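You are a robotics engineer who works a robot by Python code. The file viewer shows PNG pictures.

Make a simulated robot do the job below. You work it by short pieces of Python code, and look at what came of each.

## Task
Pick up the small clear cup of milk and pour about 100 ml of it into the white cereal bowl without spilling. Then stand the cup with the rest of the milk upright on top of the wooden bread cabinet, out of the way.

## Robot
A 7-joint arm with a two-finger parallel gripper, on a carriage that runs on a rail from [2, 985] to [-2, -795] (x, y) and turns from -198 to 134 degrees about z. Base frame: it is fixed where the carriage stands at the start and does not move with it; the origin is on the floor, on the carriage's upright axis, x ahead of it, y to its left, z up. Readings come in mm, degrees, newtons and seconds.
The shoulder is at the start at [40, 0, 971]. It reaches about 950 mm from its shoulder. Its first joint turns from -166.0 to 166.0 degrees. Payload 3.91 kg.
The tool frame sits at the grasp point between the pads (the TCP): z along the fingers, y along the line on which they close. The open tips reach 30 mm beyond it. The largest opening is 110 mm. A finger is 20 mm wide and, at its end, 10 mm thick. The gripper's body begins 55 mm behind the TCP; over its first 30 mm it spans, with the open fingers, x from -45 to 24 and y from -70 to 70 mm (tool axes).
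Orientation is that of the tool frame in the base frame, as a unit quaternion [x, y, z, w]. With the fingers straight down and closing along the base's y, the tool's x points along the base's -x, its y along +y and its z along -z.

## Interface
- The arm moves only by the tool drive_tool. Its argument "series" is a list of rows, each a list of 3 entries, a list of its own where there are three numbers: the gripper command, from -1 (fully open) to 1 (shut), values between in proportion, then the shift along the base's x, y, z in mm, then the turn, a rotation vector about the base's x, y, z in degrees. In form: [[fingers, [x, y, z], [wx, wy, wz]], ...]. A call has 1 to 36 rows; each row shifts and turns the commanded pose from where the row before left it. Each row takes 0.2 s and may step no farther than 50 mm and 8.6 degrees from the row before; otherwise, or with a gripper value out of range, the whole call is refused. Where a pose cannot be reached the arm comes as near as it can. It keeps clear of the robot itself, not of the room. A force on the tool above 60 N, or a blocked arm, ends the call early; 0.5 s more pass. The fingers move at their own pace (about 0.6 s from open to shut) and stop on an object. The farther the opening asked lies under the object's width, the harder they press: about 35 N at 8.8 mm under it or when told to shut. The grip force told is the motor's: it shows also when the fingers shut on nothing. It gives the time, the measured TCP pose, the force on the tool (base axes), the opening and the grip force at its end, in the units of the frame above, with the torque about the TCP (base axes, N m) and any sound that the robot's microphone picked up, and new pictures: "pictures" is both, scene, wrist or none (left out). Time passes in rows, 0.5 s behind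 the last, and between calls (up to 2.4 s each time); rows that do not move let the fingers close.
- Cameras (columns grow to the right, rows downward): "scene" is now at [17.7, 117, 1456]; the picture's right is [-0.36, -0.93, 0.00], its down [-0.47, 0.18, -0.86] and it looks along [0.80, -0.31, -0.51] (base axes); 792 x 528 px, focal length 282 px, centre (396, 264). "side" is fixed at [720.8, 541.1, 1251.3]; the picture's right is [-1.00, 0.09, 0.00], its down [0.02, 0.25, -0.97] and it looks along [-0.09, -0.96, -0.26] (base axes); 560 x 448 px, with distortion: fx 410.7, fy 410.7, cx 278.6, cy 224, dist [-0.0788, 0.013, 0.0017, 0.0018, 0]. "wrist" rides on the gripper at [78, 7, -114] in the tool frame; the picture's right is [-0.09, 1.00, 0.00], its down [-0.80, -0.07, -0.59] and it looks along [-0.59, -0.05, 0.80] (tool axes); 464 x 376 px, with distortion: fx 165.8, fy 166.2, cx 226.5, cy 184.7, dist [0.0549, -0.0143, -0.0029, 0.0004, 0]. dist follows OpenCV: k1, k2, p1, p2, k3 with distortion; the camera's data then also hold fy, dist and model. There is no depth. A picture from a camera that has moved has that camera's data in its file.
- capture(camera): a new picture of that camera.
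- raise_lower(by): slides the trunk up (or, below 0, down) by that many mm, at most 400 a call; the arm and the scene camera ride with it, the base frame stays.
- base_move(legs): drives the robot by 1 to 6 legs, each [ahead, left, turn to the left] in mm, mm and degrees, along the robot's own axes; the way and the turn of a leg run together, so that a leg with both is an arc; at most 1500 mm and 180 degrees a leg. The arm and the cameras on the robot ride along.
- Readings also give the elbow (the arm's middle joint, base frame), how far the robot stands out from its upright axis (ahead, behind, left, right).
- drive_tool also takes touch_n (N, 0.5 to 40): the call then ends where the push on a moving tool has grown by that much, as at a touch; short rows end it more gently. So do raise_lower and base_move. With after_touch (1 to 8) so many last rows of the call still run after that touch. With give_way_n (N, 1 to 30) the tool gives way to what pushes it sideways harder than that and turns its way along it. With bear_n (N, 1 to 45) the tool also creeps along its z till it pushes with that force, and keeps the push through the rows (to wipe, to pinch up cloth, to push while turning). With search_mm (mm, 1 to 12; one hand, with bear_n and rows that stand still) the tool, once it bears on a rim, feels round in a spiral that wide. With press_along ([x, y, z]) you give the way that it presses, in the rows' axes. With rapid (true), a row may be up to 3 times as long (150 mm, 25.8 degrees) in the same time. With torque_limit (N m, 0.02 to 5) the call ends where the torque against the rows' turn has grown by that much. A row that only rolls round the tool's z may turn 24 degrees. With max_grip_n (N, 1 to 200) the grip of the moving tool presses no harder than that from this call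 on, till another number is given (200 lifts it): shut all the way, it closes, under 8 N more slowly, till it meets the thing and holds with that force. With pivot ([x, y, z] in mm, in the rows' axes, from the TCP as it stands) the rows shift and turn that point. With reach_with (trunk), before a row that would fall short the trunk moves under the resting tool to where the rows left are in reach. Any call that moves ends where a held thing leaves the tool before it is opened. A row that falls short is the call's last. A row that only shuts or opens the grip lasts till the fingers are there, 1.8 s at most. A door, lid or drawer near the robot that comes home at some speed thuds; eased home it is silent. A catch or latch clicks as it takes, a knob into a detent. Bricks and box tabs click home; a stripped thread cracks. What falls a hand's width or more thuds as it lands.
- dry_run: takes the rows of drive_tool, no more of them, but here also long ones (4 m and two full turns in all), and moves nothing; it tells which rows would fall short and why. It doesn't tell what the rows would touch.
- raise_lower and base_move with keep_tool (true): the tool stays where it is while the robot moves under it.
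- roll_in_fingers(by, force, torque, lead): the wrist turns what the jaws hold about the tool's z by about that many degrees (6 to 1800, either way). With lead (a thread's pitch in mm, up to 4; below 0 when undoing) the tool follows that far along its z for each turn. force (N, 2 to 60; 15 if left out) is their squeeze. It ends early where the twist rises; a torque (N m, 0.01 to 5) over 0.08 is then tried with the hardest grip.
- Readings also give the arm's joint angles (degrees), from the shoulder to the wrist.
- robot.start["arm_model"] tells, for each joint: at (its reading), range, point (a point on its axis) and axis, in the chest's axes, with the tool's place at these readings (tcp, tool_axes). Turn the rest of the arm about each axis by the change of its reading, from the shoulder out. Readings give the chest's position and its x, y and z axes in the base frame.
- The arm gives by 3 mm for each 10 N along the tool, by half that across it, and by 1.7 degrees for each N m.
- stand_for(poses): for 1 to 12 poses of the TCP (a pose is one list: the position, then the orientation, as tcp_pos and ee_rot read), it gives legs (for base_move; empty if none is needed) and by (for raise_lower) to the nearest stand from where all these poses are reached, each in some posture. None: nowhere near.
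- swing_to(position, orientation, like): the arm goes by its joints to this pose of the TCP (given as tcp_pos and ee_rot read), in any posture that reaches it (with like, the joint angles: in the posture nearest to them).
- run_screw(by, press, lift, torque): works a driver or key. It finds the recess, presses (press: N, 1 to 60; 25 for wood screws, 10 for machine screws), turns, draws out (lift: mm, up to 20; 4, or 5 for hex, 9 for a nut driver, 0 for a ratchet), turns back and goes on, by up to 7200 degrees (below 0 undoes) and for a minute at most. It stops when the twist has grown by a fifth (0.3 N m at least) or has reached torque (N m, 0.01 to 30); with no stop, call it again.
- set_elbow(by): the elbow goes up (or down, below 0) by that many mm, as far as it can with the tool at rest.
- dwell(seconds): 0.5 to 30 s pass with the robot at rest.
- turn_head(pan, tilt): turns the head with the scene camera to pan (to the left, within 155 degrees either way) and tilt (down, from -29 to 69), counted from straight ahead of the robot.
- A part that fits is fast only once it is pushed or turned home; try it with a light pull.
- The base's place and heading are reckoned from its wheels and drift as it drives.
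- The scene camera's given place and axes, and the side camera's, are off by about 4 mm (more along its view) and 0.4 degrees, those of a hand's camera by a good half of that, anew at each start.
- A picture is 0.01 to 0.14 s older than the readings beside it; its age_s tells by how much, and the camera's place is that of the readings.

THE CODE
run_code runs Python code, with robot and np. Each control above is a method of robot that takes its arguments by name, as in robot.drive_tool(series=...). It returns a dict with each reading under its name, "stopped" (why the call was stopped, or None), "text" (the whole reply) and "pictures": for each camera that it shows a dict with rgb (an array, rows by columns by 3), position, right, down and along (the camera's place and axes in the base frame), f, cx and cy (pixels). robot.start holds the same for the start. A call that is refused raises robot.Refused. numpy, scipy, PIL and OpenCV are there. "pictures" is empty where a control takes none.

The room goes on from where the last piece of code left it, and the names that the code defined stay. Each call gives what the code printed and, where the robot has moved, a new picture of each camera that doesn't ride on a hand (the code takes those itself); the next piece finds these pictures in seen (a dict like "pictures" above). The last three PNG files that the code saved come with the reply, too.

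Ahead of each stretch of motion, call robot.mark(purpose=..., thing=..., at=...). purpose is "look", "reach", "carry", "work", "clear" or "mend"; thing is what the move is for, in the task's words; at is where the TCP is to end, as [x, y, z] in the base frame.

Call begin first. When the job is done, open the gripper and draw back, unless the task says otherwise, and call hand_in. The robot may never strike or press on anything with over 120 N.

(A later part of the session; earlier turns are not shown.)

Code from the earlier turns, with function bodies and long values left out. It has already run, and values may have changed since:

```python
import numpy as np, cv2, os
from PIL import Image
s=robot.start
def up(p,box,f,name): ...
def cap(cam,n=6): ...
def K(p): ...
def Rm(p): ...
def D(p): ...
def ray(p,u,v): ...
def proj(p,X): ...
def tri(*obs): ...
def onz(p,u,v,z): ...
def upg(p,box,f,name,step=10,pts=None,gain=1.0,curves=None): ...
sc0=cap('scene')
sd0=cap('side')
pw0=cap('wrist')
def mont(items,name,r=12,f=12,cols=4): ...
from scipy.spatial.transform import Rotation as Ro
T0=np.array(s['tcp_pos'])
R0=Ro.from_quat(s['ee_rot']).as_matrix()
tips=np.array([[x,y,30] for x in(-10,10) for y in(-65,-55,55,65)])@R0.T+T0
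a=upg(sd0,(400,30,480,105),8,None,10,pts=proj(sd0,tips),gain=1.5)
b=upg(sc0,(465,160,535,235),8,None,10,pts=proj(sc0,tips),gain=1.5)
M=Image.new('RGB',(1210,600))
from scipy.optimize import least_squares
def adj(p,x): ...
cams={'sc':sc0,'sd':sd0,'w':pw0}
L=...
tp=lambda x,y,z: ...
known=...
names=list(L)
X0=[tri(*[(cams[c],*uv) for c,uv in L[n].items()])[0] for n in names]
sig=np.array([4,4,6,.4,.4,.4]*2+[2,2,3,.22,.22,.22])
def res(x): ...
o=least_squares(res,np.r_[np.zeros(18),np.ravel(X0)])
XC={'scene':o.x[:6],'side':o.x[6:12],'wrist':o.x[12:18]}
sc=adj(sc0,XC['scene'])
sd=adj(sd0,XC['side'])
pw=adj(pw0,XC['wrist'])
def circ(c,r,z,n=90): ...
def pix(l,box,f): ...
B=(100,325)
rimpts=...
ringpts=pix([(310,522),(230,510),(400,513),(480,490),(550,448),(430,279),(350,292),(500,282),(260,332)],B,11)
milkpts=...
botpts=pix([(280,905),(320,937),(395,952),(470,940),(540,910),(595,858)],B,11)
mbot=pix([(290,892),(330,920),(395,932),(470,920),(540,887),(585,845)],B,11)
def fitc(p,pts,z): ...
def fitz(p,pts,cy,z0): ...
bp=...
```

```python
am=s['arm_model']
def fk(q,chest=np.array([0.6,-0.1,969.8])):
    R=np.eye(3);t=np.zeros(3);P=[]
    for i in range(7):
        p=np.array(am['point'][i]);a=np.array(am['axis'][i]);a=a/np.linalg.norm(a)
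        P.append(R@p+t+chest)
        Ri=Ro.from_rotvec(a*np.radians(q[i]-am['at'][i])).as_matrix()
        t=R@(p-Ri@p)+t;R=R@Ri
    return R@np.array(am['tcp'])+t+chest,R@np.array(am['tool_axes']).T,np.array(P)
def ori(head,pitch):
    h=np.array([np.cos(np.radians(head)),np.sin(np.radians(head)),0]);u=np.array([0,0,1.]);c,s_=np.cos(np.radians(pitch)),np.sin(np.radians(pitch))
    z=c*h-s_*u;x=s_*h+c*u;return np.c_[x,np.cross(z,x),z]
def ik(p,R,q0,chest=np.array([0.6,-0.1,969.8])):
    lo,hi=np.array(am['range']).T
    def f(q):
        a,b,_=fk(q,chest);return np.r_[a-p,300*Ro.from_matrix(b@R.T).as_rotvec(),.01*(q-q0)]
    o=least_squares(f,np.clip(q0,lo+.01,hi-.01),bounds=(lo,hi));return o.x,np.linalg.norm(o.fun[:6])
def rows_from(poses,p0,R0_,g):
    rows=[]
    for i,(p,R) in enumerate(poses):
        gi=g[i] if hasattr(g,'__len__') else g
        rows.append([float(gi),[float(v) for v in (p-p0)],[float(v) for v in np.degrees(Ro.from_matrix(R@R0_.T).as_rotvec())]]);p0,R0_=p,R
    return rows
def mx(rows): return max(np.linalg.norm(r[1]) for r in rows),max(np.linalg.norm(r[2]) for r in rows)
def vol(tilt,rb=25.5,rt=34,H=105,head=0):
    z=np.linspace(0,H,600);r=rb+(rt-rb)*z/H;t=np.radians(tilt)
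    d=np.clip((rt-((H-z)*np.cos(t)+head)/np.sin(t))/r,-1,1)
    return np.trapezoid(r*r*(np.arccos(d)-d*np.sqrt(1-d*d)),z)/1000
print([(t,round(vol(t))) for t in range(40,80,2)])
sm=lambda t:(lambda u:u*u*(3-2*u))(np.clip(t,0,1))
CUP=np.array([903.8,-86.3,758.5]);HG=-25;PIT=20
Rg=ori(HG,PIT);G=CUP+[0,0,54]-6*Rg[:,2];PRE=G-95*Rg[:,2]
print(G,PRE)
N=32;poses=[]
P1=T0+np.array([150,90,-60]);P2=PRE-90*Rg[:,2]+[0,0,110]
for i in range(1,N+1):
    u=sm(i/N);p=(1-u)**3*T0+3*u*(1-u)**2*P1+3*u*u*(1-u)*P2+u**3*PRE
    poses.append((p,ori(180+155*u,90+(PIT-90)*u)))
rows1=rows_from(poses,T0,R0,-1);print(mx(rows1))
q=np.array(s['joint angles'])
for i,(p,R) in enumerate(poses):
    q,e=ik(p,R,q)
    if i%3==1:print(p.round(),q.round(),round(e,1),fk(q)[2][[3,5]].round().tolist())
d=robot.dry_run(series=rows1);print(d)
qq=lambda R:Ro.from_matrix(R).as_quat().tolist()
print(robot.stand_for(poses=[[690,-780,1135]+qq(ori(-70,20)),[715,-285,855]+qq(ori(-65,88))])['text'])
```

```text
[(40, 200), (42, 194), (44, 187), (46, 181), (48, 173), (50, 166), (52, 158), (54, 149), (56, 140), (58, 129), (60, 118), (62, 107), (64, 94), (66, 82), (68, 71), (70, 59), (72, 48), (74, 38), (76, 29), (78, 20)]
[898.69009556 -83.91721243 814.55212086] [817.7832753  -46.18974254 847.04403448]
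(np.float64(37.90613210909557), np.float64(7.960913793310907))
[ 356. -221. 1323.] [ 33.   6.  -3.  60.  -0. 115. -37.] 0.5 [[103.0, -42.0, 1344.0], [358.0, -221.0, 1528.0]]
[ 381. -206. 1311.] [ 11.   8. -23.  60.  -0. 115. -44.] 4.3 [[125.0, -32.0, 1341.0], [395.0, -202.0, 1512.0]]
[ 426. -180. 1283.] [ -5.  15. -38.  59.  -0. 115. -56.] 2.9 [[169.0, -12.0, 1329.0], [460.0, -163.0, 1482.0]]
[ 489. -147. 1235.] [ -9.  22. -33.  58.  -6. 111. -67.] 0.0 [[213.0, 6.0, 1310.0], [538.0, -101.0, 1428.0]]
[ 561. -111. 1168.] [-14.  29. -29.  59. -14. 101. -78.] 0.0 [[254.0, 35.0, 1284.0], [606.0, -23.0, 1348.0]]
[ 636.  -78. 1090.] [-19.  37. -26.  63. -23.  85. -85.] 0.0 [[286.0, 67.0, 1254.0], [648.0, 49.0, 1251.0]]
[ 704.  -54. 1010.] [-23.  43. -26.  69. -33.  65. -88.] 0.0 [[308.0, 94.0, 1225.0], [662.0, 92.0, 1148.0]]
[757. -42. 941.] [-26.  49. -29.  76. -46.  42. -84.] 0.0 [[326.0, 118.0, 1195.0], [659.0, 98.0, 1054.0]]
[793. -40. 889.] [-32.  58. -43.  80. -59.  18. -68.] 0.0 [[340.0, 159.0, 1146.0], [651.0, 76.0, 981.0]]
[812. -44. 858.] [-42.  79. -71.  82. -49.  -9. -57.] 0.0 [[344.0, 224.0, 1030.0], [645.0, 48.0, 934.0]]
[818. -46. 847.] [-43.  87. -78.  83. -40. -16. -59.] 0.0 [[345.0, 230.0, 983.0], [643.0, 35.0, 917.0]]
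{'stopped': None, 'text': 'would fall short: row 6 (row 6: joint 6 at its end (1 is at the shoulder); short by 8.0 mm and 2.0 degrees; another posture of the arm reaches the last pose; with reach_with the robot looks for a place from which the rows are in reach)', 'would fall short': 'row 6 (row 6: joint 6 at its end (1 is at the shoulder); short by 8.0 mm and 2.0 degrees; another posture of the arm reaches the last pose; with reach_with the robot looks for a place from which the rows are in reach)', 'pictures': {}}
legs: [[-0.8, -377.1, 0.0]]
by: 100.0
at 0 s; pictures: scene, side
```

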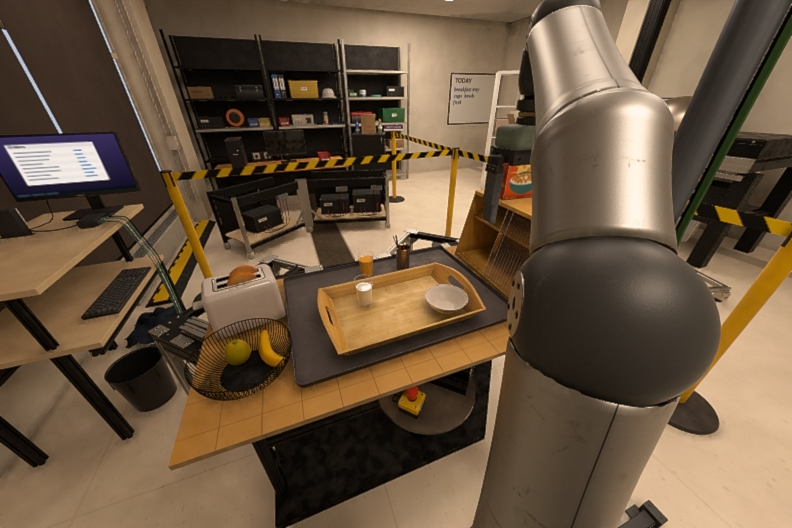

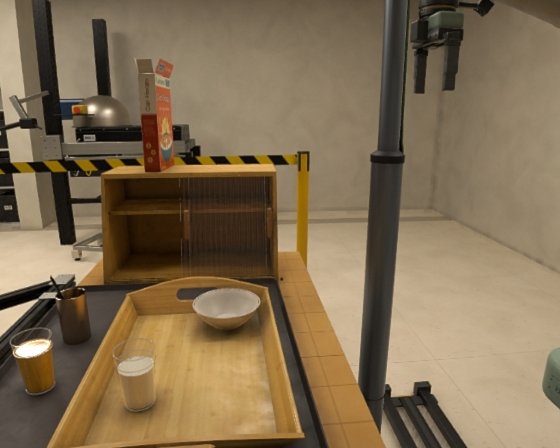

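```python
def lat(h): return np.array([-np.sin(np.radians(h)),np.cos(np.radians(h)),0])
def rot(ax,deg): return Ro.from_rotvec(np.array(ax)*np.radians(deg)).as_matrix()
HG=-30;PIT=22
Rg=ori(HG,PIT);G=CUP+[0,0,53]-6*Rg[:,2];PRE=G-90*Rg[:,2]
N=32;poses=[]
P1=T0+np.array([130,90,-100]);P2=PRE-90*Rg[:,2]+[0,0,100]
for i in range(1,N+1):
    u=sm(i/N);p=(1-u)**3*T0+3*u*(1-u)**2*P1+3*u*u*(1-u)*P2+u**3*PRE
    poses.append((p,rot(lat(HG),(PIT-90)*u)@ori(180+(180+HG)*u,90)))
rows1=rows_from(poses,T0,R0,-1);print(mx(rows1))
q=np.array(s['joint angles'])
for i,(p,R) in enumerate(poses):
    q,e=ik(p,R,q)
    if i%3==1:print(p.round(),q.round(),round(e,1),fk(q)[2][[3,5]].round().tolist())
print(robot.dry_run(series=rows1)['text'])
yb=-200;dz=170
keys=[(G,Rg),(G+[0,0,70],Rg),(np.array([715,-285-yb,880]),ori(-65,PIT)),(np.array([715,-285-yb,850]),ori(-65,PIT+70)),(np.array([715,-285-yb,900]),ori(-65,PIT)),(np.array([700,-400-yb,1180-dz]),ori(-70,PIT)),(np.array([690,-785-yb,1170-dz]),ori(-70,PIT)),(np.array([690,-785-yb,1130-dz]),ori(-70,PIT))]
from scipy.spatial.transform import Slerp
pp,RR=poses[-1]
for p,R in keys:
    sl=Slerp([0,1],Ro.from_matrix([RR,R]))
    for u in np.linspace(.1,1,10): q,e=ik(pp+(p-pp)*u,sl(u).as_matrix(),q)
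    pp,RR=p,R;print(p.round(),q.round(),round(e,1),fk(q)[2][[3,5]].round().tolist())
print(robot.dry_run(series=rows_from(poses[1::2]+keys,T0,R0,-1))['text'])
```

```text
(np.float64(38.33774455615191), np.float64(7.709140074734539))
[ 355. -221. 1322.] [ 36.   5.   1.  61.   0. 113. -37.] 0.0 [[96.0, -40.0, 1346.0], [353.0, -220.0, 1527.0]]
[ 378. -206. 1304.] [ 34.   3.   3.  67.  -0. 106. -41.] 0.0 [[87.0, -29.0, 1348.0], [364.0, -198.0, 1508.0]]
[ 421. -180. 1269.] [ 31.   1.   6.  76.  -1.  93. -48.] 0.0 [[78.0, -18.0, 1349.0], [388.0, -161.0, 1470.0]]
[ 482. -145. 1216.] [ 26.   1.  10.  85.  -5.  76. -57.] 0.0 [[83.0, -13.0, 1349.0], [426.0, -112.0, 1410.0]]
[ 557. -107. 1149.] [ 21.   6.  15.  92. -14.  57. -63.] 0.0 [[115.0, -19.0, 1344.0], [475.0, -60.0, 1330.0]]
[ 636.  -73. 1074.] [ 13.  16.  15.  95. -34.  41. -62.] 0.0 [[178.0, -23.0, 1325.0], [529.0, -11.0, 1237.0]]
[708. -48. 999.] [  3.  28.   8.  93. -59.  31. -56.] 0.0 [[251.0, -5.0, 1288.0], [580.0, 26.0, 1141.0]]
[765. -36. 935.] [ -6.  39.  -1.  87. -82.  27. -47.] 0.0 [[310.0, 26.0, 1239.0], [620.0, 48.0, 1053.0]]
[802. -35. 887.] [  -9.   49.   -7.   82. -100.   28.  -42.] 0.0 [[348.0, 47.0, 1191.0], [645.0, 56.0, 984.0]]
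[821. -39. 858.] [ -11.   55.   -9.   79. -110.   30.  -40.] 0.0 [[369.0, 56.0, 1157.0], [658.0, 55.0, 940.0]]
[827. -42. 847.] [ -11.   57.  -10.   77. -113.   31.  -40.] 0.0 [[375.0, 59.0, 1145.0], [662.0, 53.0, 924.0]]
every row is in reach
[899. -84. 814.] [ -4.  71.  -8.  52. -99.  26. -60.] 0.0 [[412.0, 23.0, 1055.0], [734.0, 12.0, 891.0]]
[899. -84. 884.] [ -3.  65.  -5.  54. -92.  27. -70.] 0.0 [[400.0, 16.0, 1099.0], [734.0, 12.0, 961.0]]
[715 -85 880] [-14.  51.  -8.  84. -80.  59. -51.] 0.0 [[351.0, 69.0, 1181.0], [635.0, 87.0, 957.0]]
[715 -85 850] [  21.   59.   31.   56.  -26.   72. -110.] 0.0 [[366.0, -107.0, 1139.0], [718.0, -91.0, 1055.0]]
[715 -85 900] [-11.  49.  -4.  84. -81.  61. -52.] 0.0 [[345.0, 57.0, 1192.0], [635.0, 87.0, 977.0]]
[ 700 -200 1010] [ -2.  39.  -6.  83. -78.  58. -66.] 0.0 [[309.0, 5.0, 1242.0], [635.0, -21.0, 1087.0]]
[ 690 -585 1000] [  35.   62.   -0.   41.  -69.   35. -100.] 0.0 [[330.0, -201.0, 1118.0], [625.0, -406.0, 1077.0]]
[ 690 -585  960] [ 33.  63.  -4.  44. -72.  32. -93.] 0.0 [[337.0, -199.0, 1106.0], [625.0, -406.0, 1037.0]]
every row is in reach
at 0 s; pictures: scene, side
```

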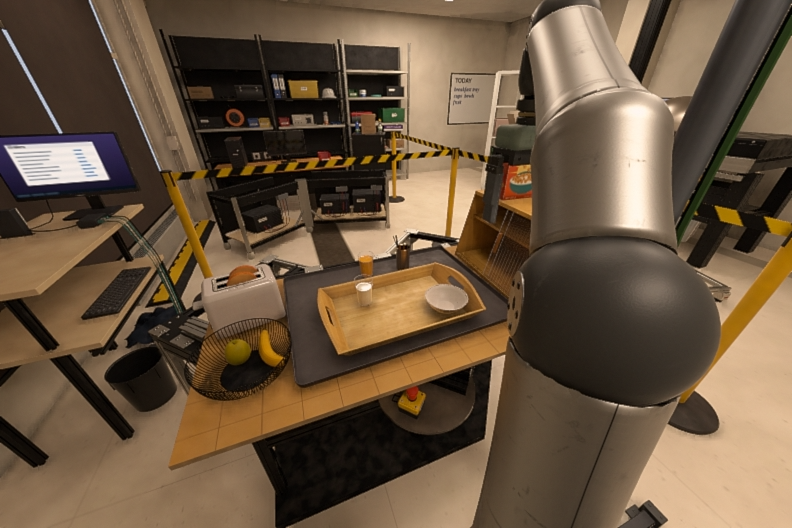

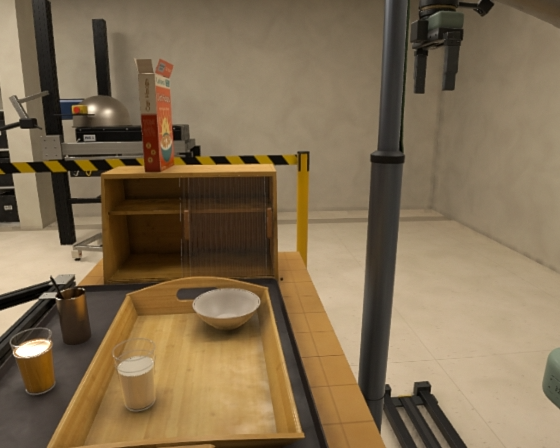

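```python
HG=-23;PIT=22
hv=lambda h:np.array([np.cos(np.radians(h)),np.sin(np.radians(h)),0])
Rg=ori(HG,PIT);G=CUP+[0,0,53]-6*Rg[:,2];PRE=G-62*hv(HG)+[0,0,62]
N=32;poses=[]
P1=T0+np.array([130,90,-100]);P2=PRE-100*hv(HG)+[0,0,120]
for i in range(1,N+1):
    u=sm(i/N);p=(1-u)**3*T0+3*u*(1-u)**2*P1+3*u*u*(1-u)*P2+u**3*PRE
    poses.append((p,rot(lat(HG),(PIT-90)*u)@ori(180+(180+HG)*u,90)))
rows1=rows_from(poses,T0,R0,-1);print(mx(rows1),PRE)
t=robot.dry_run(series=rows1)['text'];print(t)
def pose(r): return np.array(r['tcp_pos'],float),Ro.from_quat(r['ee_rot']).as_matrix()
if 'every row' in t:
    robot.mark(purpose='reach',thing='small clear cup of milk',at=G.round(1).tolist())
    r=robot.drive_tool(series=rows1);print(r['text'])
    pw1=adj(cap('wrist'),XC['wrist'])
    upg(pw1,(100,20,360,260),4,'a.png',20,pts=np.vstack([proj(pw1,circ(CUP,r_,z)) for r_,z in[(34.6,866.3),(30.8,833),(27,759)]]))
```

```text
(np.float64(37.204336956081164), np.float64(8.008699247324182)) [841.60783566 -59.90099247 875.74763956]
every row is in reach
t: 6.8
tcp_pos: [843.5, -58.2, 877.0]
ee_rot: [0.813, -0.165, 0.547, 0.113]
ft_force: [-0.4, 0.1, 0.2]
wrist_torque: [0.0, 0.0, 0.02]
finger_gap: 110.1
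grasp_force: 0.1
joint angles: [-11.1, 55.6, -16.2, 76.5, -125.5, 21.0, -30.3]
elbow: [369.6, 52.2, 1156.4]
joints allow a turn about the tool's z of: [280.0, -200.0]
trunk travel left (down, up): [-416.0, 174.0]
robot x, y, heading: [1.0, 1.6, 0.2]
stands out: [897.0, 209.0, 1195.0, 1005.0]
chest position: [-0.5, 1.0, 971.3]
chest axes: [[1.0, 0.0, 0.0001], [0.0, 1.0, -0.0001], [-0.0001, 0.0001, 1.0]]
head pan, tilt: [-21.2, 30.5]
at 7 s; pictures: scene, side, a.png
```

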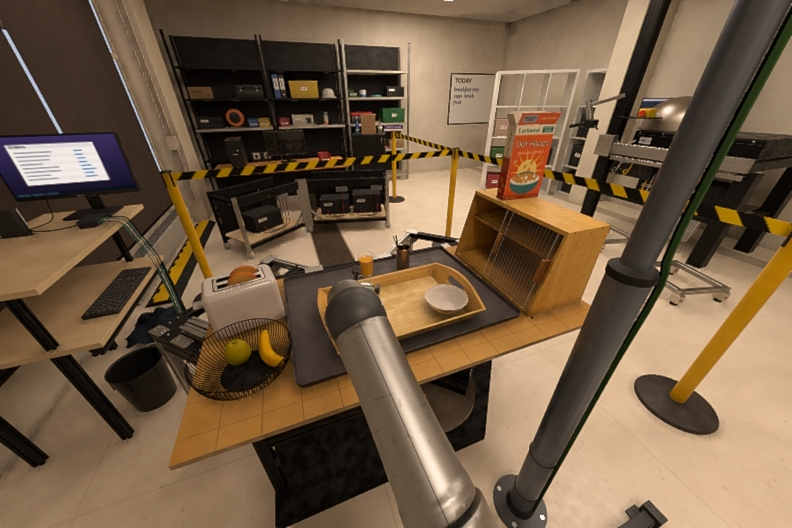

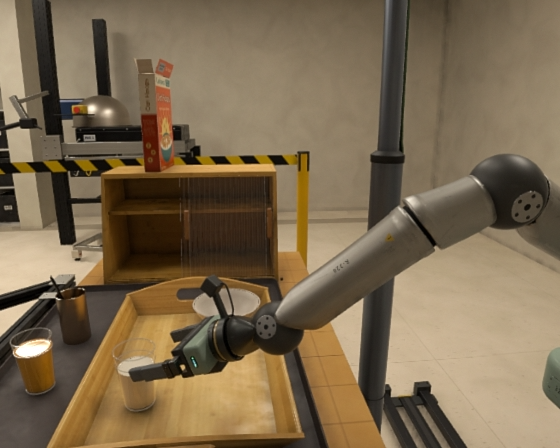

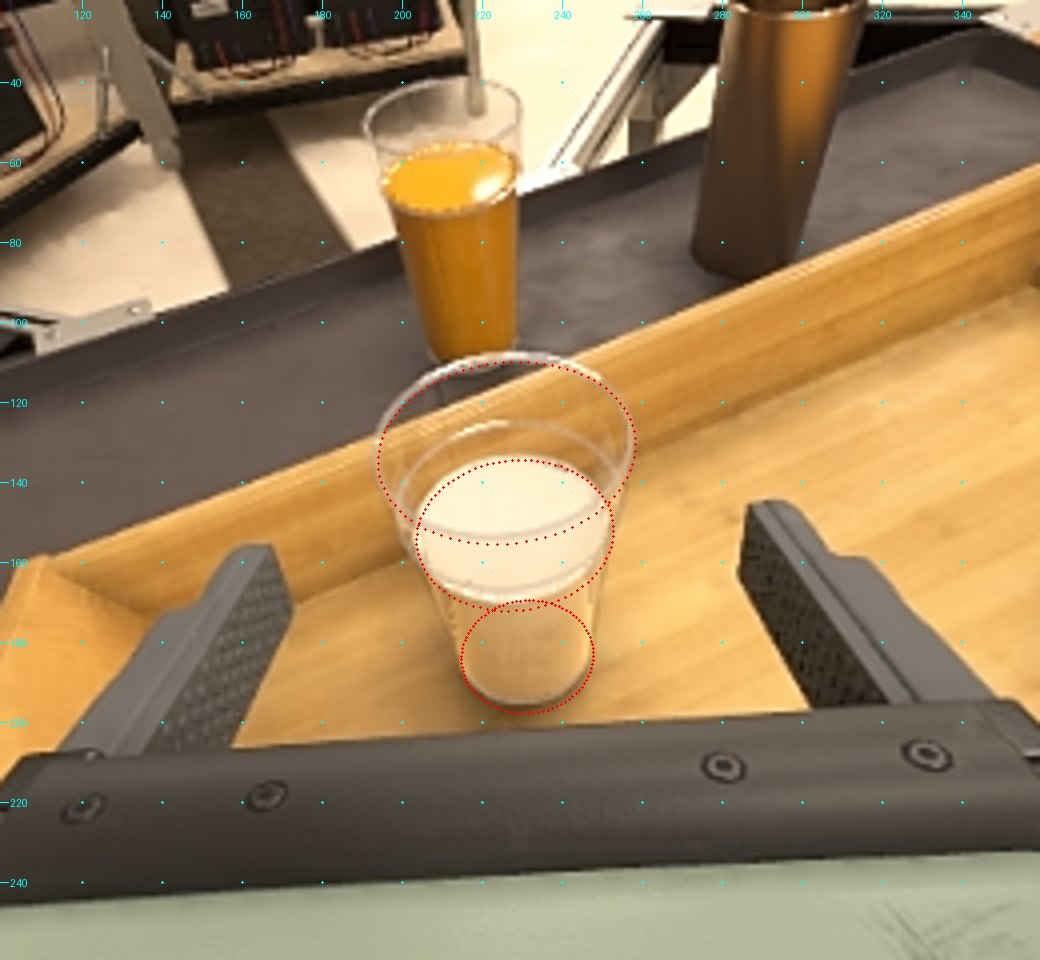

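```python
tare=robot.dwell(seconds=3);print(tare['text']);print(tare['ft_force'])
sc1=adj(cap('scene'),XC['scene']);sd1=adj(cap('side'),XC['side']);pw1=adj(cap('wrist'),XC['wrist'])
upg(pw1,(180,100,275,205),10,'a.png',10)
upg(sc1,(450,100,700,330),4,'b.png',10)
```

```text
t: 9.8
tcp_pos: [843.5, -58.2, 877.2]
ee_rot: [0.813, -0.165, 0.547, 0.113]
ft_force: [-0.4, -0.4, -0.2]
mean force: [-0.08, -0.04, -0.04]
wrist_torque: [0.02, 0.01, 0.01]
finger_gap: 110.1
grasp_force: 0.1
joint angles: [-11.1, 55.6, -16.2, 76.5, -125.5, 21.0, -30.3]
elbow: [369.6, 52.2, 1156.4]
trunk travel left (down, up): [-416.0, 174.0]
robot x, y, heading: [1.0, 1.6, 0.2]
stands out: [897.0, 209.0, 1195.0, 1005.0]
chest position: [-0.5, 0.9, 971.3]
chest axes: [[1.0, 0.0, 0.0], [0.0, 1.0, 0.0], [0.0, 0.0, 1.0]]
head pan, tilt: [-21.2, 30.5]
[-0.4, -0.4, -0.2]
at 10 s; pictures: scene, side, a.png, b.png
```

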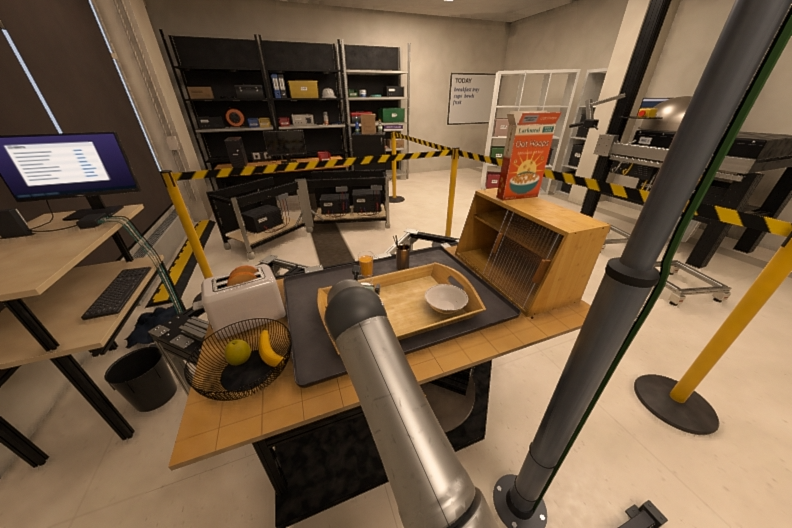

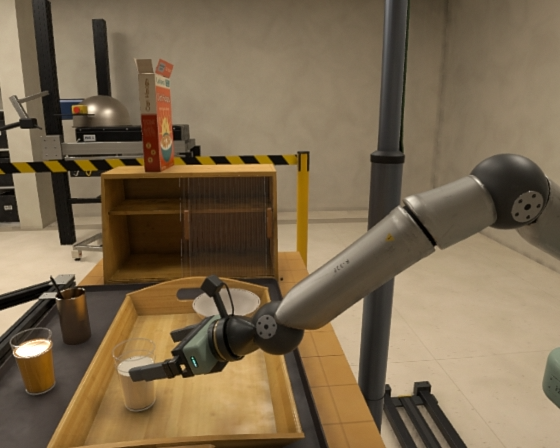

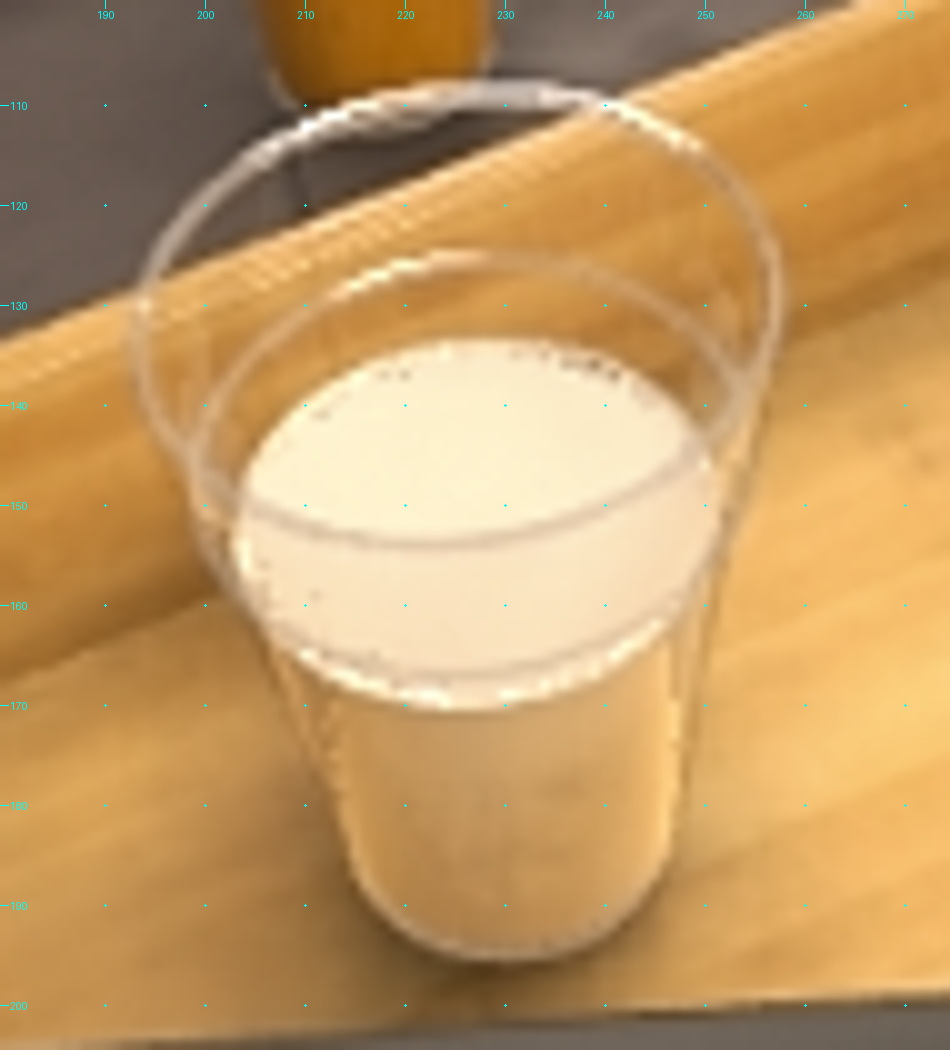

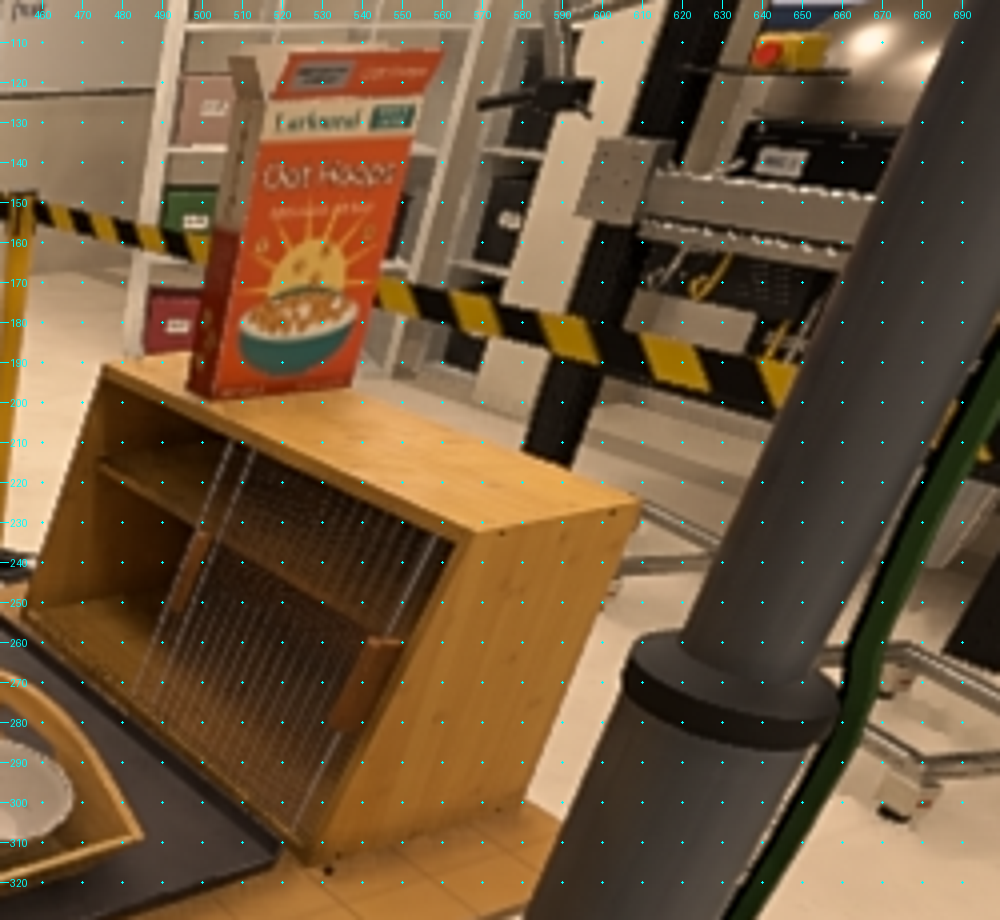

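```python
B=(180,100)
w_rim=pix([(140,320),(160,255),(225,180),(320,122),(420,98),(500,93),(600,107),(690,150),(755,220),(779,295),(755,380),(670,470),(550,528),(430,546),(330,536),(250,507),(165,420)],B,10)
w_milk=pix([(232,540),(250,470),(310,400),(400,350),(480,338),(560,344),(640,380),(700,440),(720,510),(670,620),(590,680),(520,705),(455,711),(380,700),(310,668),(252,600)],B,10)
w_ring=pix([(460,257),(370,275),(290,322),(225,400),(560,263),(660,303),(720,360),(455,676),(370,664),(560,660),(630,625),(290,630)],B,10)
w_bot=pix([(370,890),(420,936),(505,957),(580,942),(640,893)],B,10)
def onz_(p,u,v,z):
    o,d=ray(p,u,v);return o+d*(z-o[2])/d[2]
def f(x):
    r=[]
    for j,(a,b) in enumerate([(w_rim,rimpts),(w_ring,ringpts),(w_milk,milkpts),(w_bot,botpts)]):
        for p,pts in((pw1,a),(sd,b)):
            P=np.array([onz_(p,u,v,x[2+2*j]) for u,v in pts]);r+=list(np.hypot(P[:,0]-x[0],P[:,1]-x[1])-x[3+2*j])
    return r
o=least_squares(f,[904,-86,866,34.6,843,33,833,31,759,27]);print(o.x.round(1),np.sqrt(2*o.cost/len(o.fun)))
print('cab',tri((sc1,567,232.5),(sd,275.5,171.3),(pw,72.8,212.4)),tri((sc1,610,224),(sd,272.7,163.5),(pw,11,215.5)))
print('collar',tri((sc1,632.5,268.5),(sd,387.5,154)))
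```

```text
[905.2 -85.8 866.8  34.6 843.8  33.3 833.7  30.6 758.   24.3] 1.2533673890966155
cab (array([ 603.3, -703.3, 1080.5]), [2.5, 0.7, 2.3]) (array([ 596.3, -886.2, 1083.4]), [2.5, 1.2, 1.3])
collar (array([ 315.7, -531.5, 1146.9]), [0.6, 0.6])
at 10 s; pictures: none, as the robot has not moved
```

```python
CUP=np.array([905.2,-85.9,759.0]);G=CUP+[0,0,54]-6*Rg[:,2]
p,R=pose(tare)
def line(p0,R0_,p1,R1,N):
    sl=Slerp([0,1],Ro.from_matrix([R0_,R1]));return [(p0+(p1-p0)*sm(i/N),sl(sm(i/N)).as_matrix()) for i in range(1,N+1)]
robot.mark(purpose='reach',thing='small clear cup of milk',at=G.round(1).tolist())
r=robot.drive_tool(series=rows_from(line(p,R,G,Rg,8),p,R,list(np.linspace(-1,-.55,8))),max_grip_n=6);print(G,Ro.from_matrix(Rg).as_quat());print(r['text'])
pw2=adj(cap('wrist'),XC['wrist'])
upg(pw2,(100,20,360,260),4,'a.png',20,pts=np.vstack([proj(pw2,circ(CUP,r_,z)) for r_,z in[(34.6,866.8),(30.6,833.7)]]))
```

```text
[900.07913657 -83.72632244 815.24763956] [ 0.8123944  -0.16528351  0.54796694  0.11148513]
t: 11.7
tcp_pos: [898.9, -84.0, 814.2]
ee_rot: [0.813, -0.165, 0.548, 0.109]
ft_force: [-0.3, -0.8, -0.6]
wrist_torque: [0.01, -0.02, 0.01]
finger_gap: 86.1
grasp_force: 0.0
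joint angles: [-7.9, 70.7, -19.3, 56.3, -115.2, 15.5, -37.2]
elbow: [412.0, 40.2, 1062.3]
joints allow a turn about the tool's z of: [270.0, -210.0]
trunk travel left (down, up): [-416.0, 174.0]
robot x, y, heading: [1.0, 1.6, 0.2]
stands out: [948.0, 209.0, 1195.0, 1005.0]
chest position: [-0.5, 0.9, 971.3]
chest axes: [[1.0, 0.0, 0.0], [0.0, 1.0, 0.0], [0.0, 0.0, 1.0]]
head pan, tilt: [-21.2, 30.5]
at 12 s; pictures: scene, side, a.png
```

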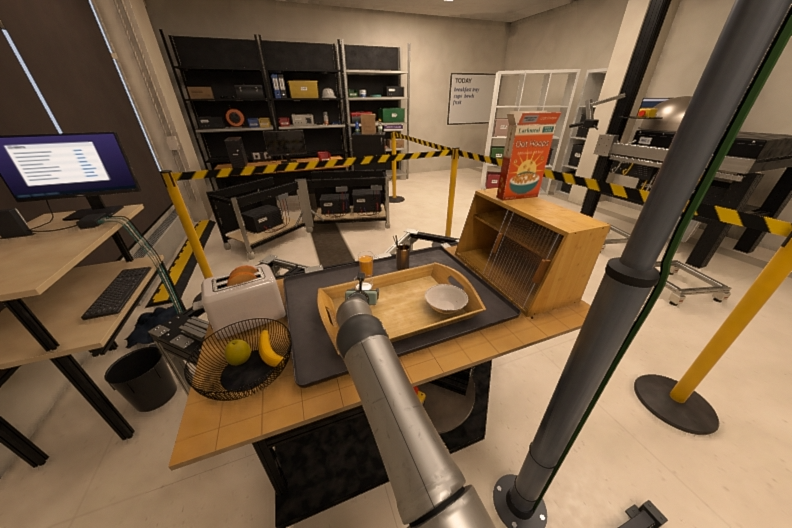

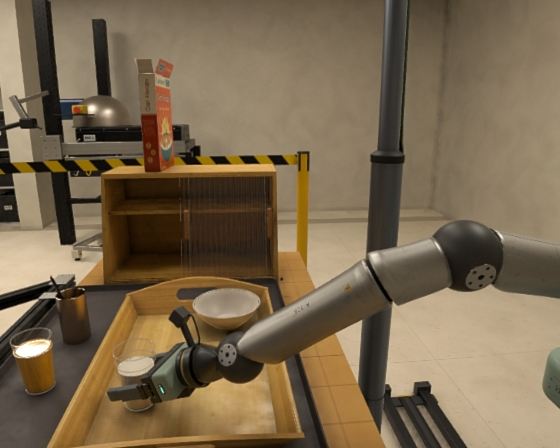

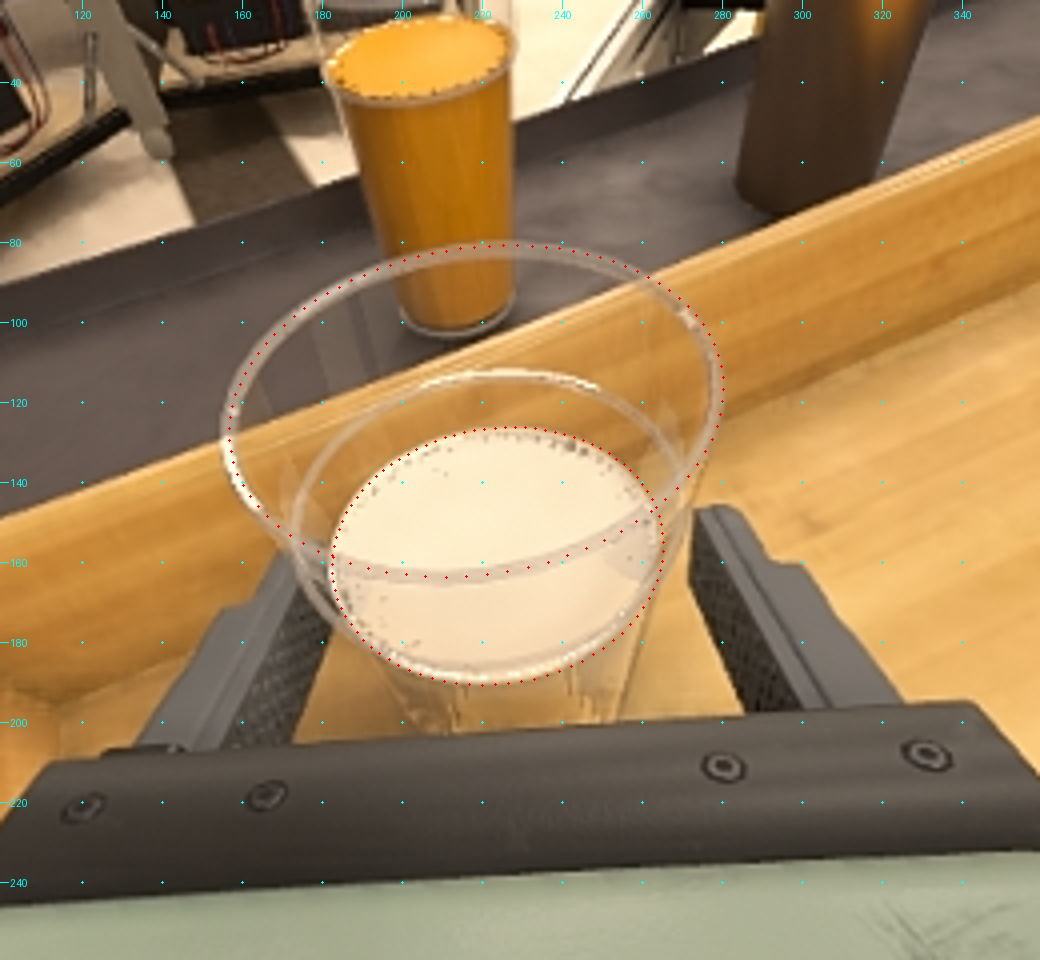

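```python
Z=[0,0,0]
r=robot.drive_tool(series=[[1,Z,Z]],max_grip_n=6);print(r['text'])
pw3=adj(cap('wrist'),XC['wrist'])
upg(pw3,(100,20,360,260),4,'a.png',20,pts=np.vstack([proj(pw3,circ(CUP,r_,z)) for r_,z in[(34.6,866.8),(30.6,833.7)]]))
```

```text
t: 13.7
tcp_pos: [898.8, -84.1, 814.3]
ee_rot: [0.813, -0.165, 0.548, 0.11]
ft_force: [0.0, 0.4, -1.0]
mean force: [-0.01, 0.05, -0.11]
wrist_torque: [-0.04, 0.0, 0.0]
finger_gap: 63.8
grasp_force: 5.7
joint angles: [-7.9, 70.7, -19.3, 56.4, -115.3, 15.5, -37.1]
elbow: [412.0, 40.2, 1062.3]
joints allow a turn about the tool's z of: [270.0, -210.0]
trunk travel left (down, up): [-416.0, 174.0]
robot x, y, heading: [1.0, 1.6, 0.2]
stands out: [944.0, 209.0, 1195.0, 1005.0]
chest position: [-0.5, 0.9, 971.2]
chest axes: [[1.0, 0.0, 0.0], [0.0, 1.0, 0.0], [0.0, 0.0, 1.0]]
head pan, tilt: [-21.2, 30.5]
at 14 s; pictures: scene, side, a.png
```

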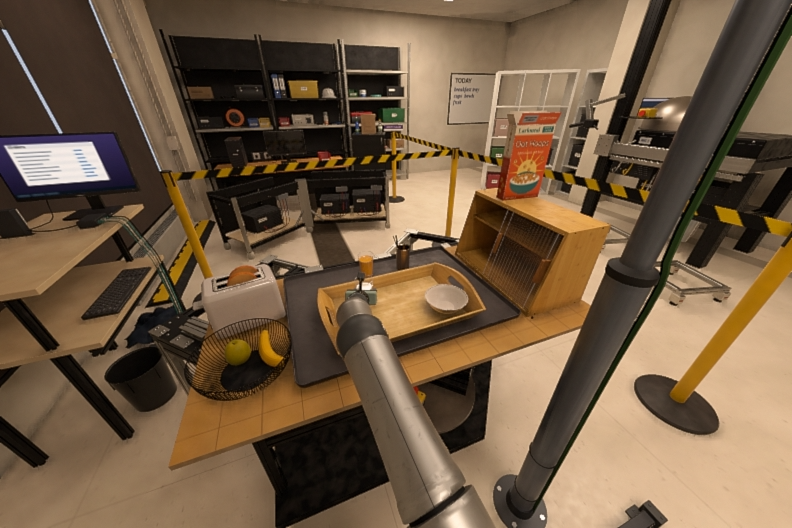

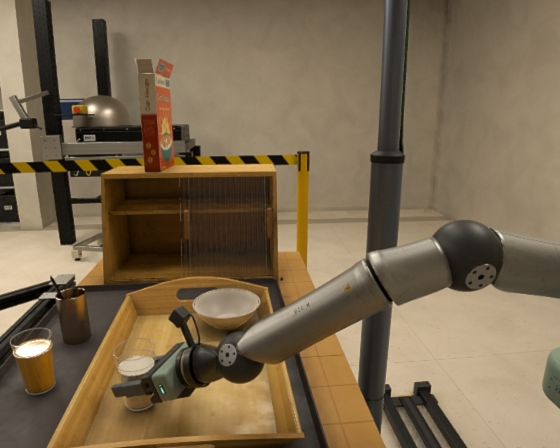

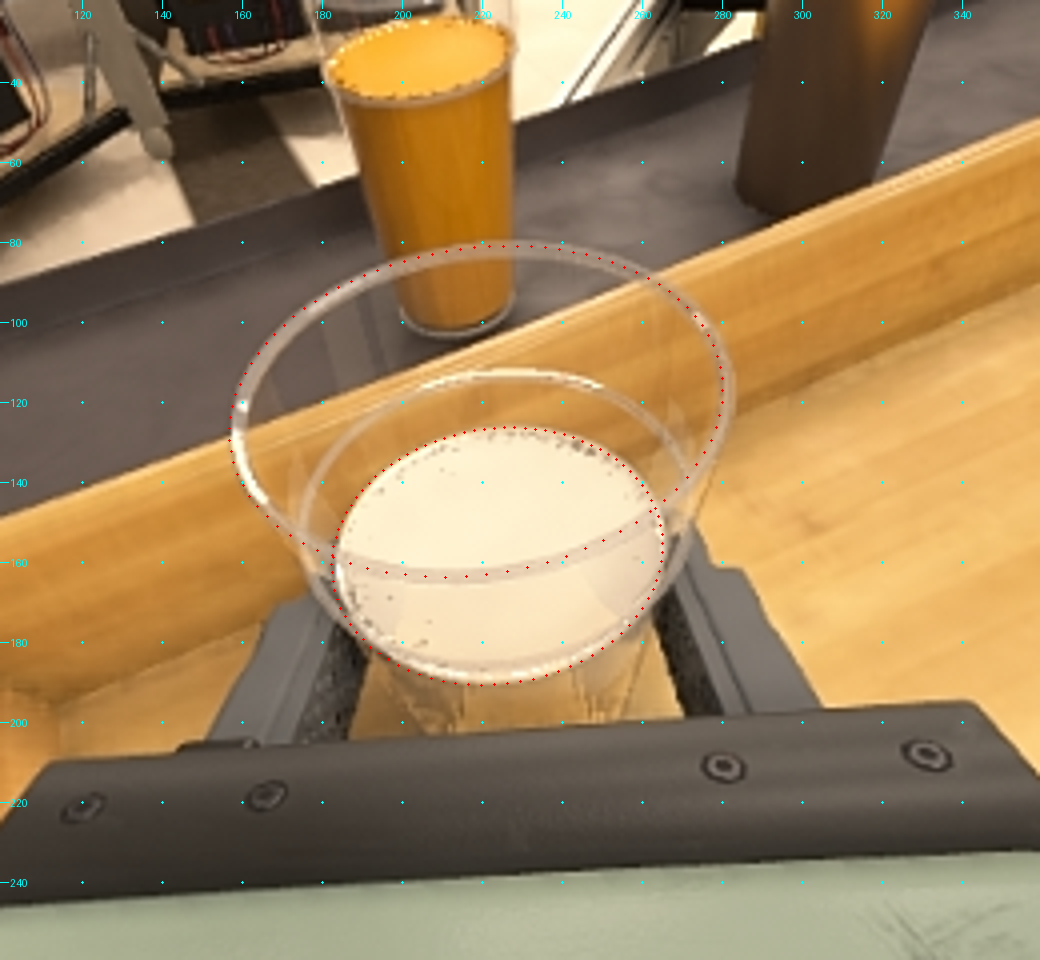

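```python
pG,RG=pose(r)
CUPg=CUP+RG[:,1]*0.9
cup_t=RG.T@(CUPg-pG); ax_t=RG.T@np.array([0,0,1.]); fw_t=RG.T@hv(HG)
lip_t=cup_t+107.8*ax_t+34.6*fw_t
print(cup_t,lip_t)
BOWL=np.array([753.7,-367.6,812.5]);HP=-70
RP=rot([0,0,1],HP-HG)@RG
PP=BOWL-140*hv(HP);PP[2]=890
A=PP+[0,200,0]
N=20;poses=[]
for i in range(1,N+1):
    u=sm(i/N);P1=pG+[0,0,80];P2=np.array([840,-70,895])
    p=(1-u)**3*pG+3*u*(1-u)**2*P1+3*u*u*(1-u)*P2+u**3*A
    poses.append((p,rot([0,0,1],(HP-HG)*sm((i-5)/(N-5)))@RG))
rows=rows_from(poses,pG,RG,1);print(mx(rows));t=robot.dry_run(series=rows)['text'];print(t)
assert 'every row' in t
robot.mark(purpose='carry',thing='small clear cup of milk',at=PP.round(1).tolist())
r=robot.drive_tool(series=rows);print(A,r['text'])
w0=robot.dwell(seconds=6);print(w0['mean force'])
def cupcirc(r,h,rad,n=90):
    p,R=pose(r);a=np.linspace(0,2*np.pi,n,endpoint=False)[:,None]
    return (cup_t+h*ax_t+rad*(np.cos(a)*fw_t+np.sin(a)*np.cross(ax_t,fw_t)))@R.T+p
pw4=adj(cap('wrist'),XC['wrist'])
upg(pw4,(100,0,360,240),4,'a.png',20,pts=np.vstack([proj(pw4,cupcirc(w0,107.8,34.6)),proj(pw4,cupcirc(w0,74.7,30.6)),proj(pw4,circ(BOWL,82.8,812.5))]))
```

```text
[-48.77580647   0.18079049  26.88295819] [6.41272628e+01 4.68498521e-02 1.84639909e+01]
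(np.float64(19.86937307095768), np.float64(4.693037037037037))
every row is in reach
[705.81717993 -36.04303309 890.        ] t: 18.0
tcp_pos: [705.8, -37.0, 889.8]
ee_rot: [0.679, -0.477, 0.459, 0.318]
ft_force: [0.4, 0.1, -2.7]
wrist_torque: [0.02, -0.01, 0.02]
finger_gap: 63.8
grasp_force: 5.8
joint angles: [-24.6, 53.1, -18.3, 79.9, -64.8, 61.4, -55.3]
elbow: [339.3, 125.8, 1170.6]
joints allow a turn about the tool's z of: [300.0, -120.0]
trunk travel left (down, up): [-416.0, 174.0]
robot x, y, heading: [1.0, 1.6, 0.2]
stands out: [756.0, 209.0, 1195.0, 1005.0]
chest position: [-0.4, 0.9, 971.2]
chest axes: [[1.0, 0.0, -0.0001], [0.0, 1.0, -0.0001], [0.0001, 0.0001, 1.0]]
head pan, tilt: [-21.2, 30.5]
[-0.07, -0.08, -2.14]
at 24 s; pictures: scene, side, a.png
```

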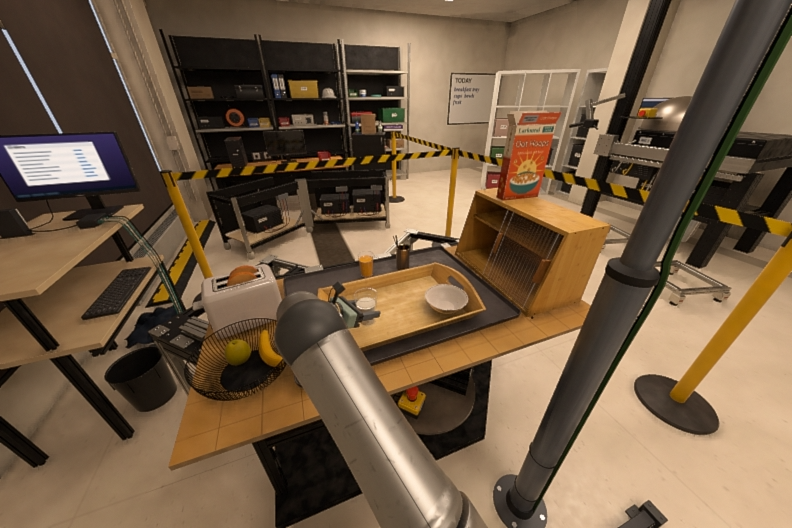

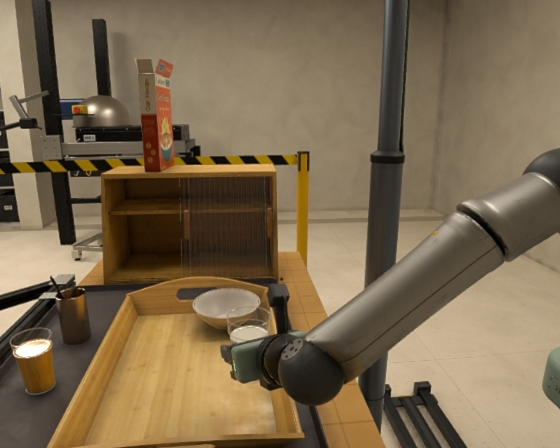

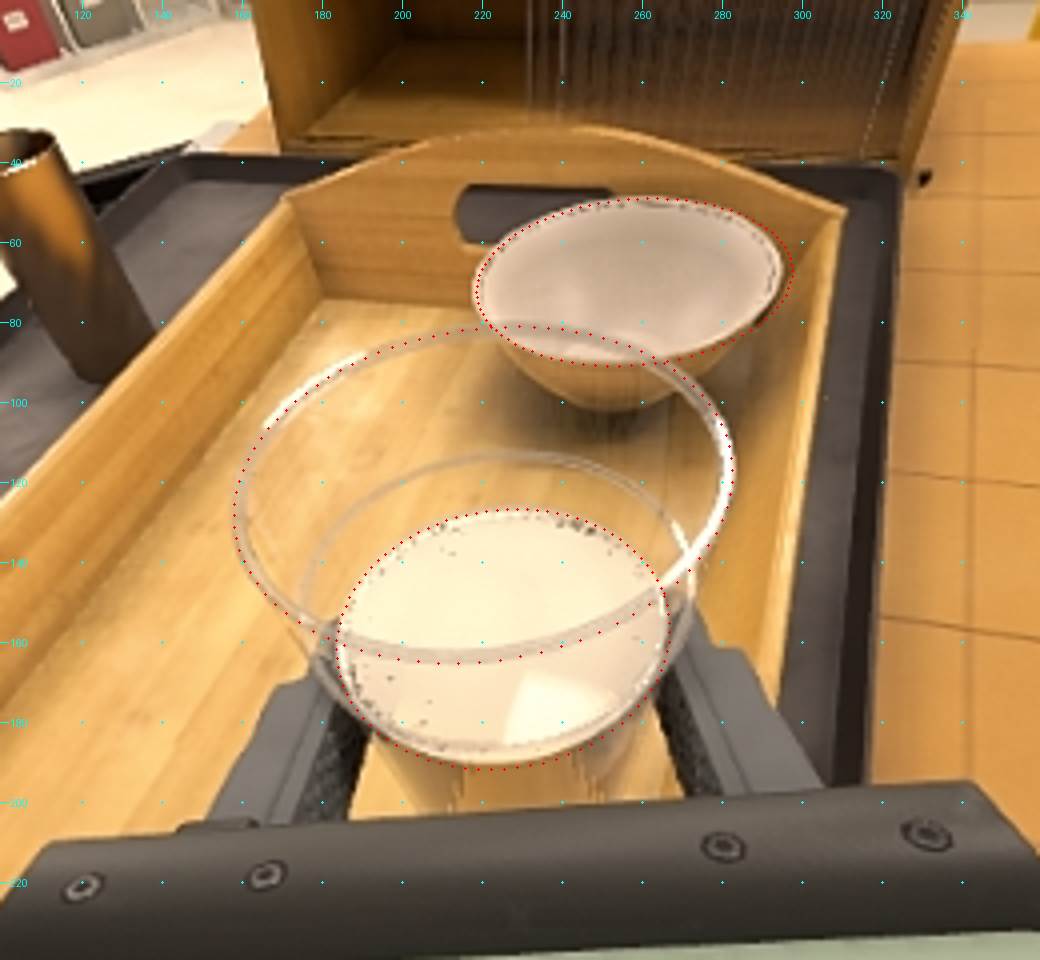

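```python
robot.mark(purpose='carry',thing='small clear cup of milk',at=PP.round(1).tolist())
r=robot.base_move(legs=[[0,-200,0]],touch_n=15);print(r['text'])
pw5=adj(cap('wrist'),XC['wrist'])
upg(pw5,(100,0,360,240),4,'a.png',20,pts=np.vstack([proj(pw5,cupcirc(r,107.8,34.6)),proj(pw5,cupcirc(r,74.7,30.6)),proj(pw5,circ(BOWL,82.8,812.5))]))
```

```text
t: 28.4
tcp_pos: [706.0, -237.7, 890.3]
ee_rot: [0.679, -0.477, 0.458, 0.319]
ft_force: [0.3, 0.6, -1.7]
wrist_torque: [0.03, 0.0, 0.03]
finger_gap: 63.8
grasp_force: 6.2
joint angles: [-24.6, 53.1, -18.3, 79.8, -64.8, 61.4, -55.3]
elbow: [342.9, -75.4, 1172.7]
trunk travel left (down, up): [-416.0, 174.0]
robot x, y, heading: [-0.7, -199.7, 0.0]
stands out: [756.0, 209.0, 1394.0, 806.0]
chest position: [0.3, -199.0, 970.3]
chest axes: [[1.0, -0.0016, -0.0001], [0.0016, 1.0, 0.0002], [0.0001, -0.0002, 1.0]]
head pan, tilt: [-21.2, 30.5]
at 28 s; pictures: scene, side, a.png
```

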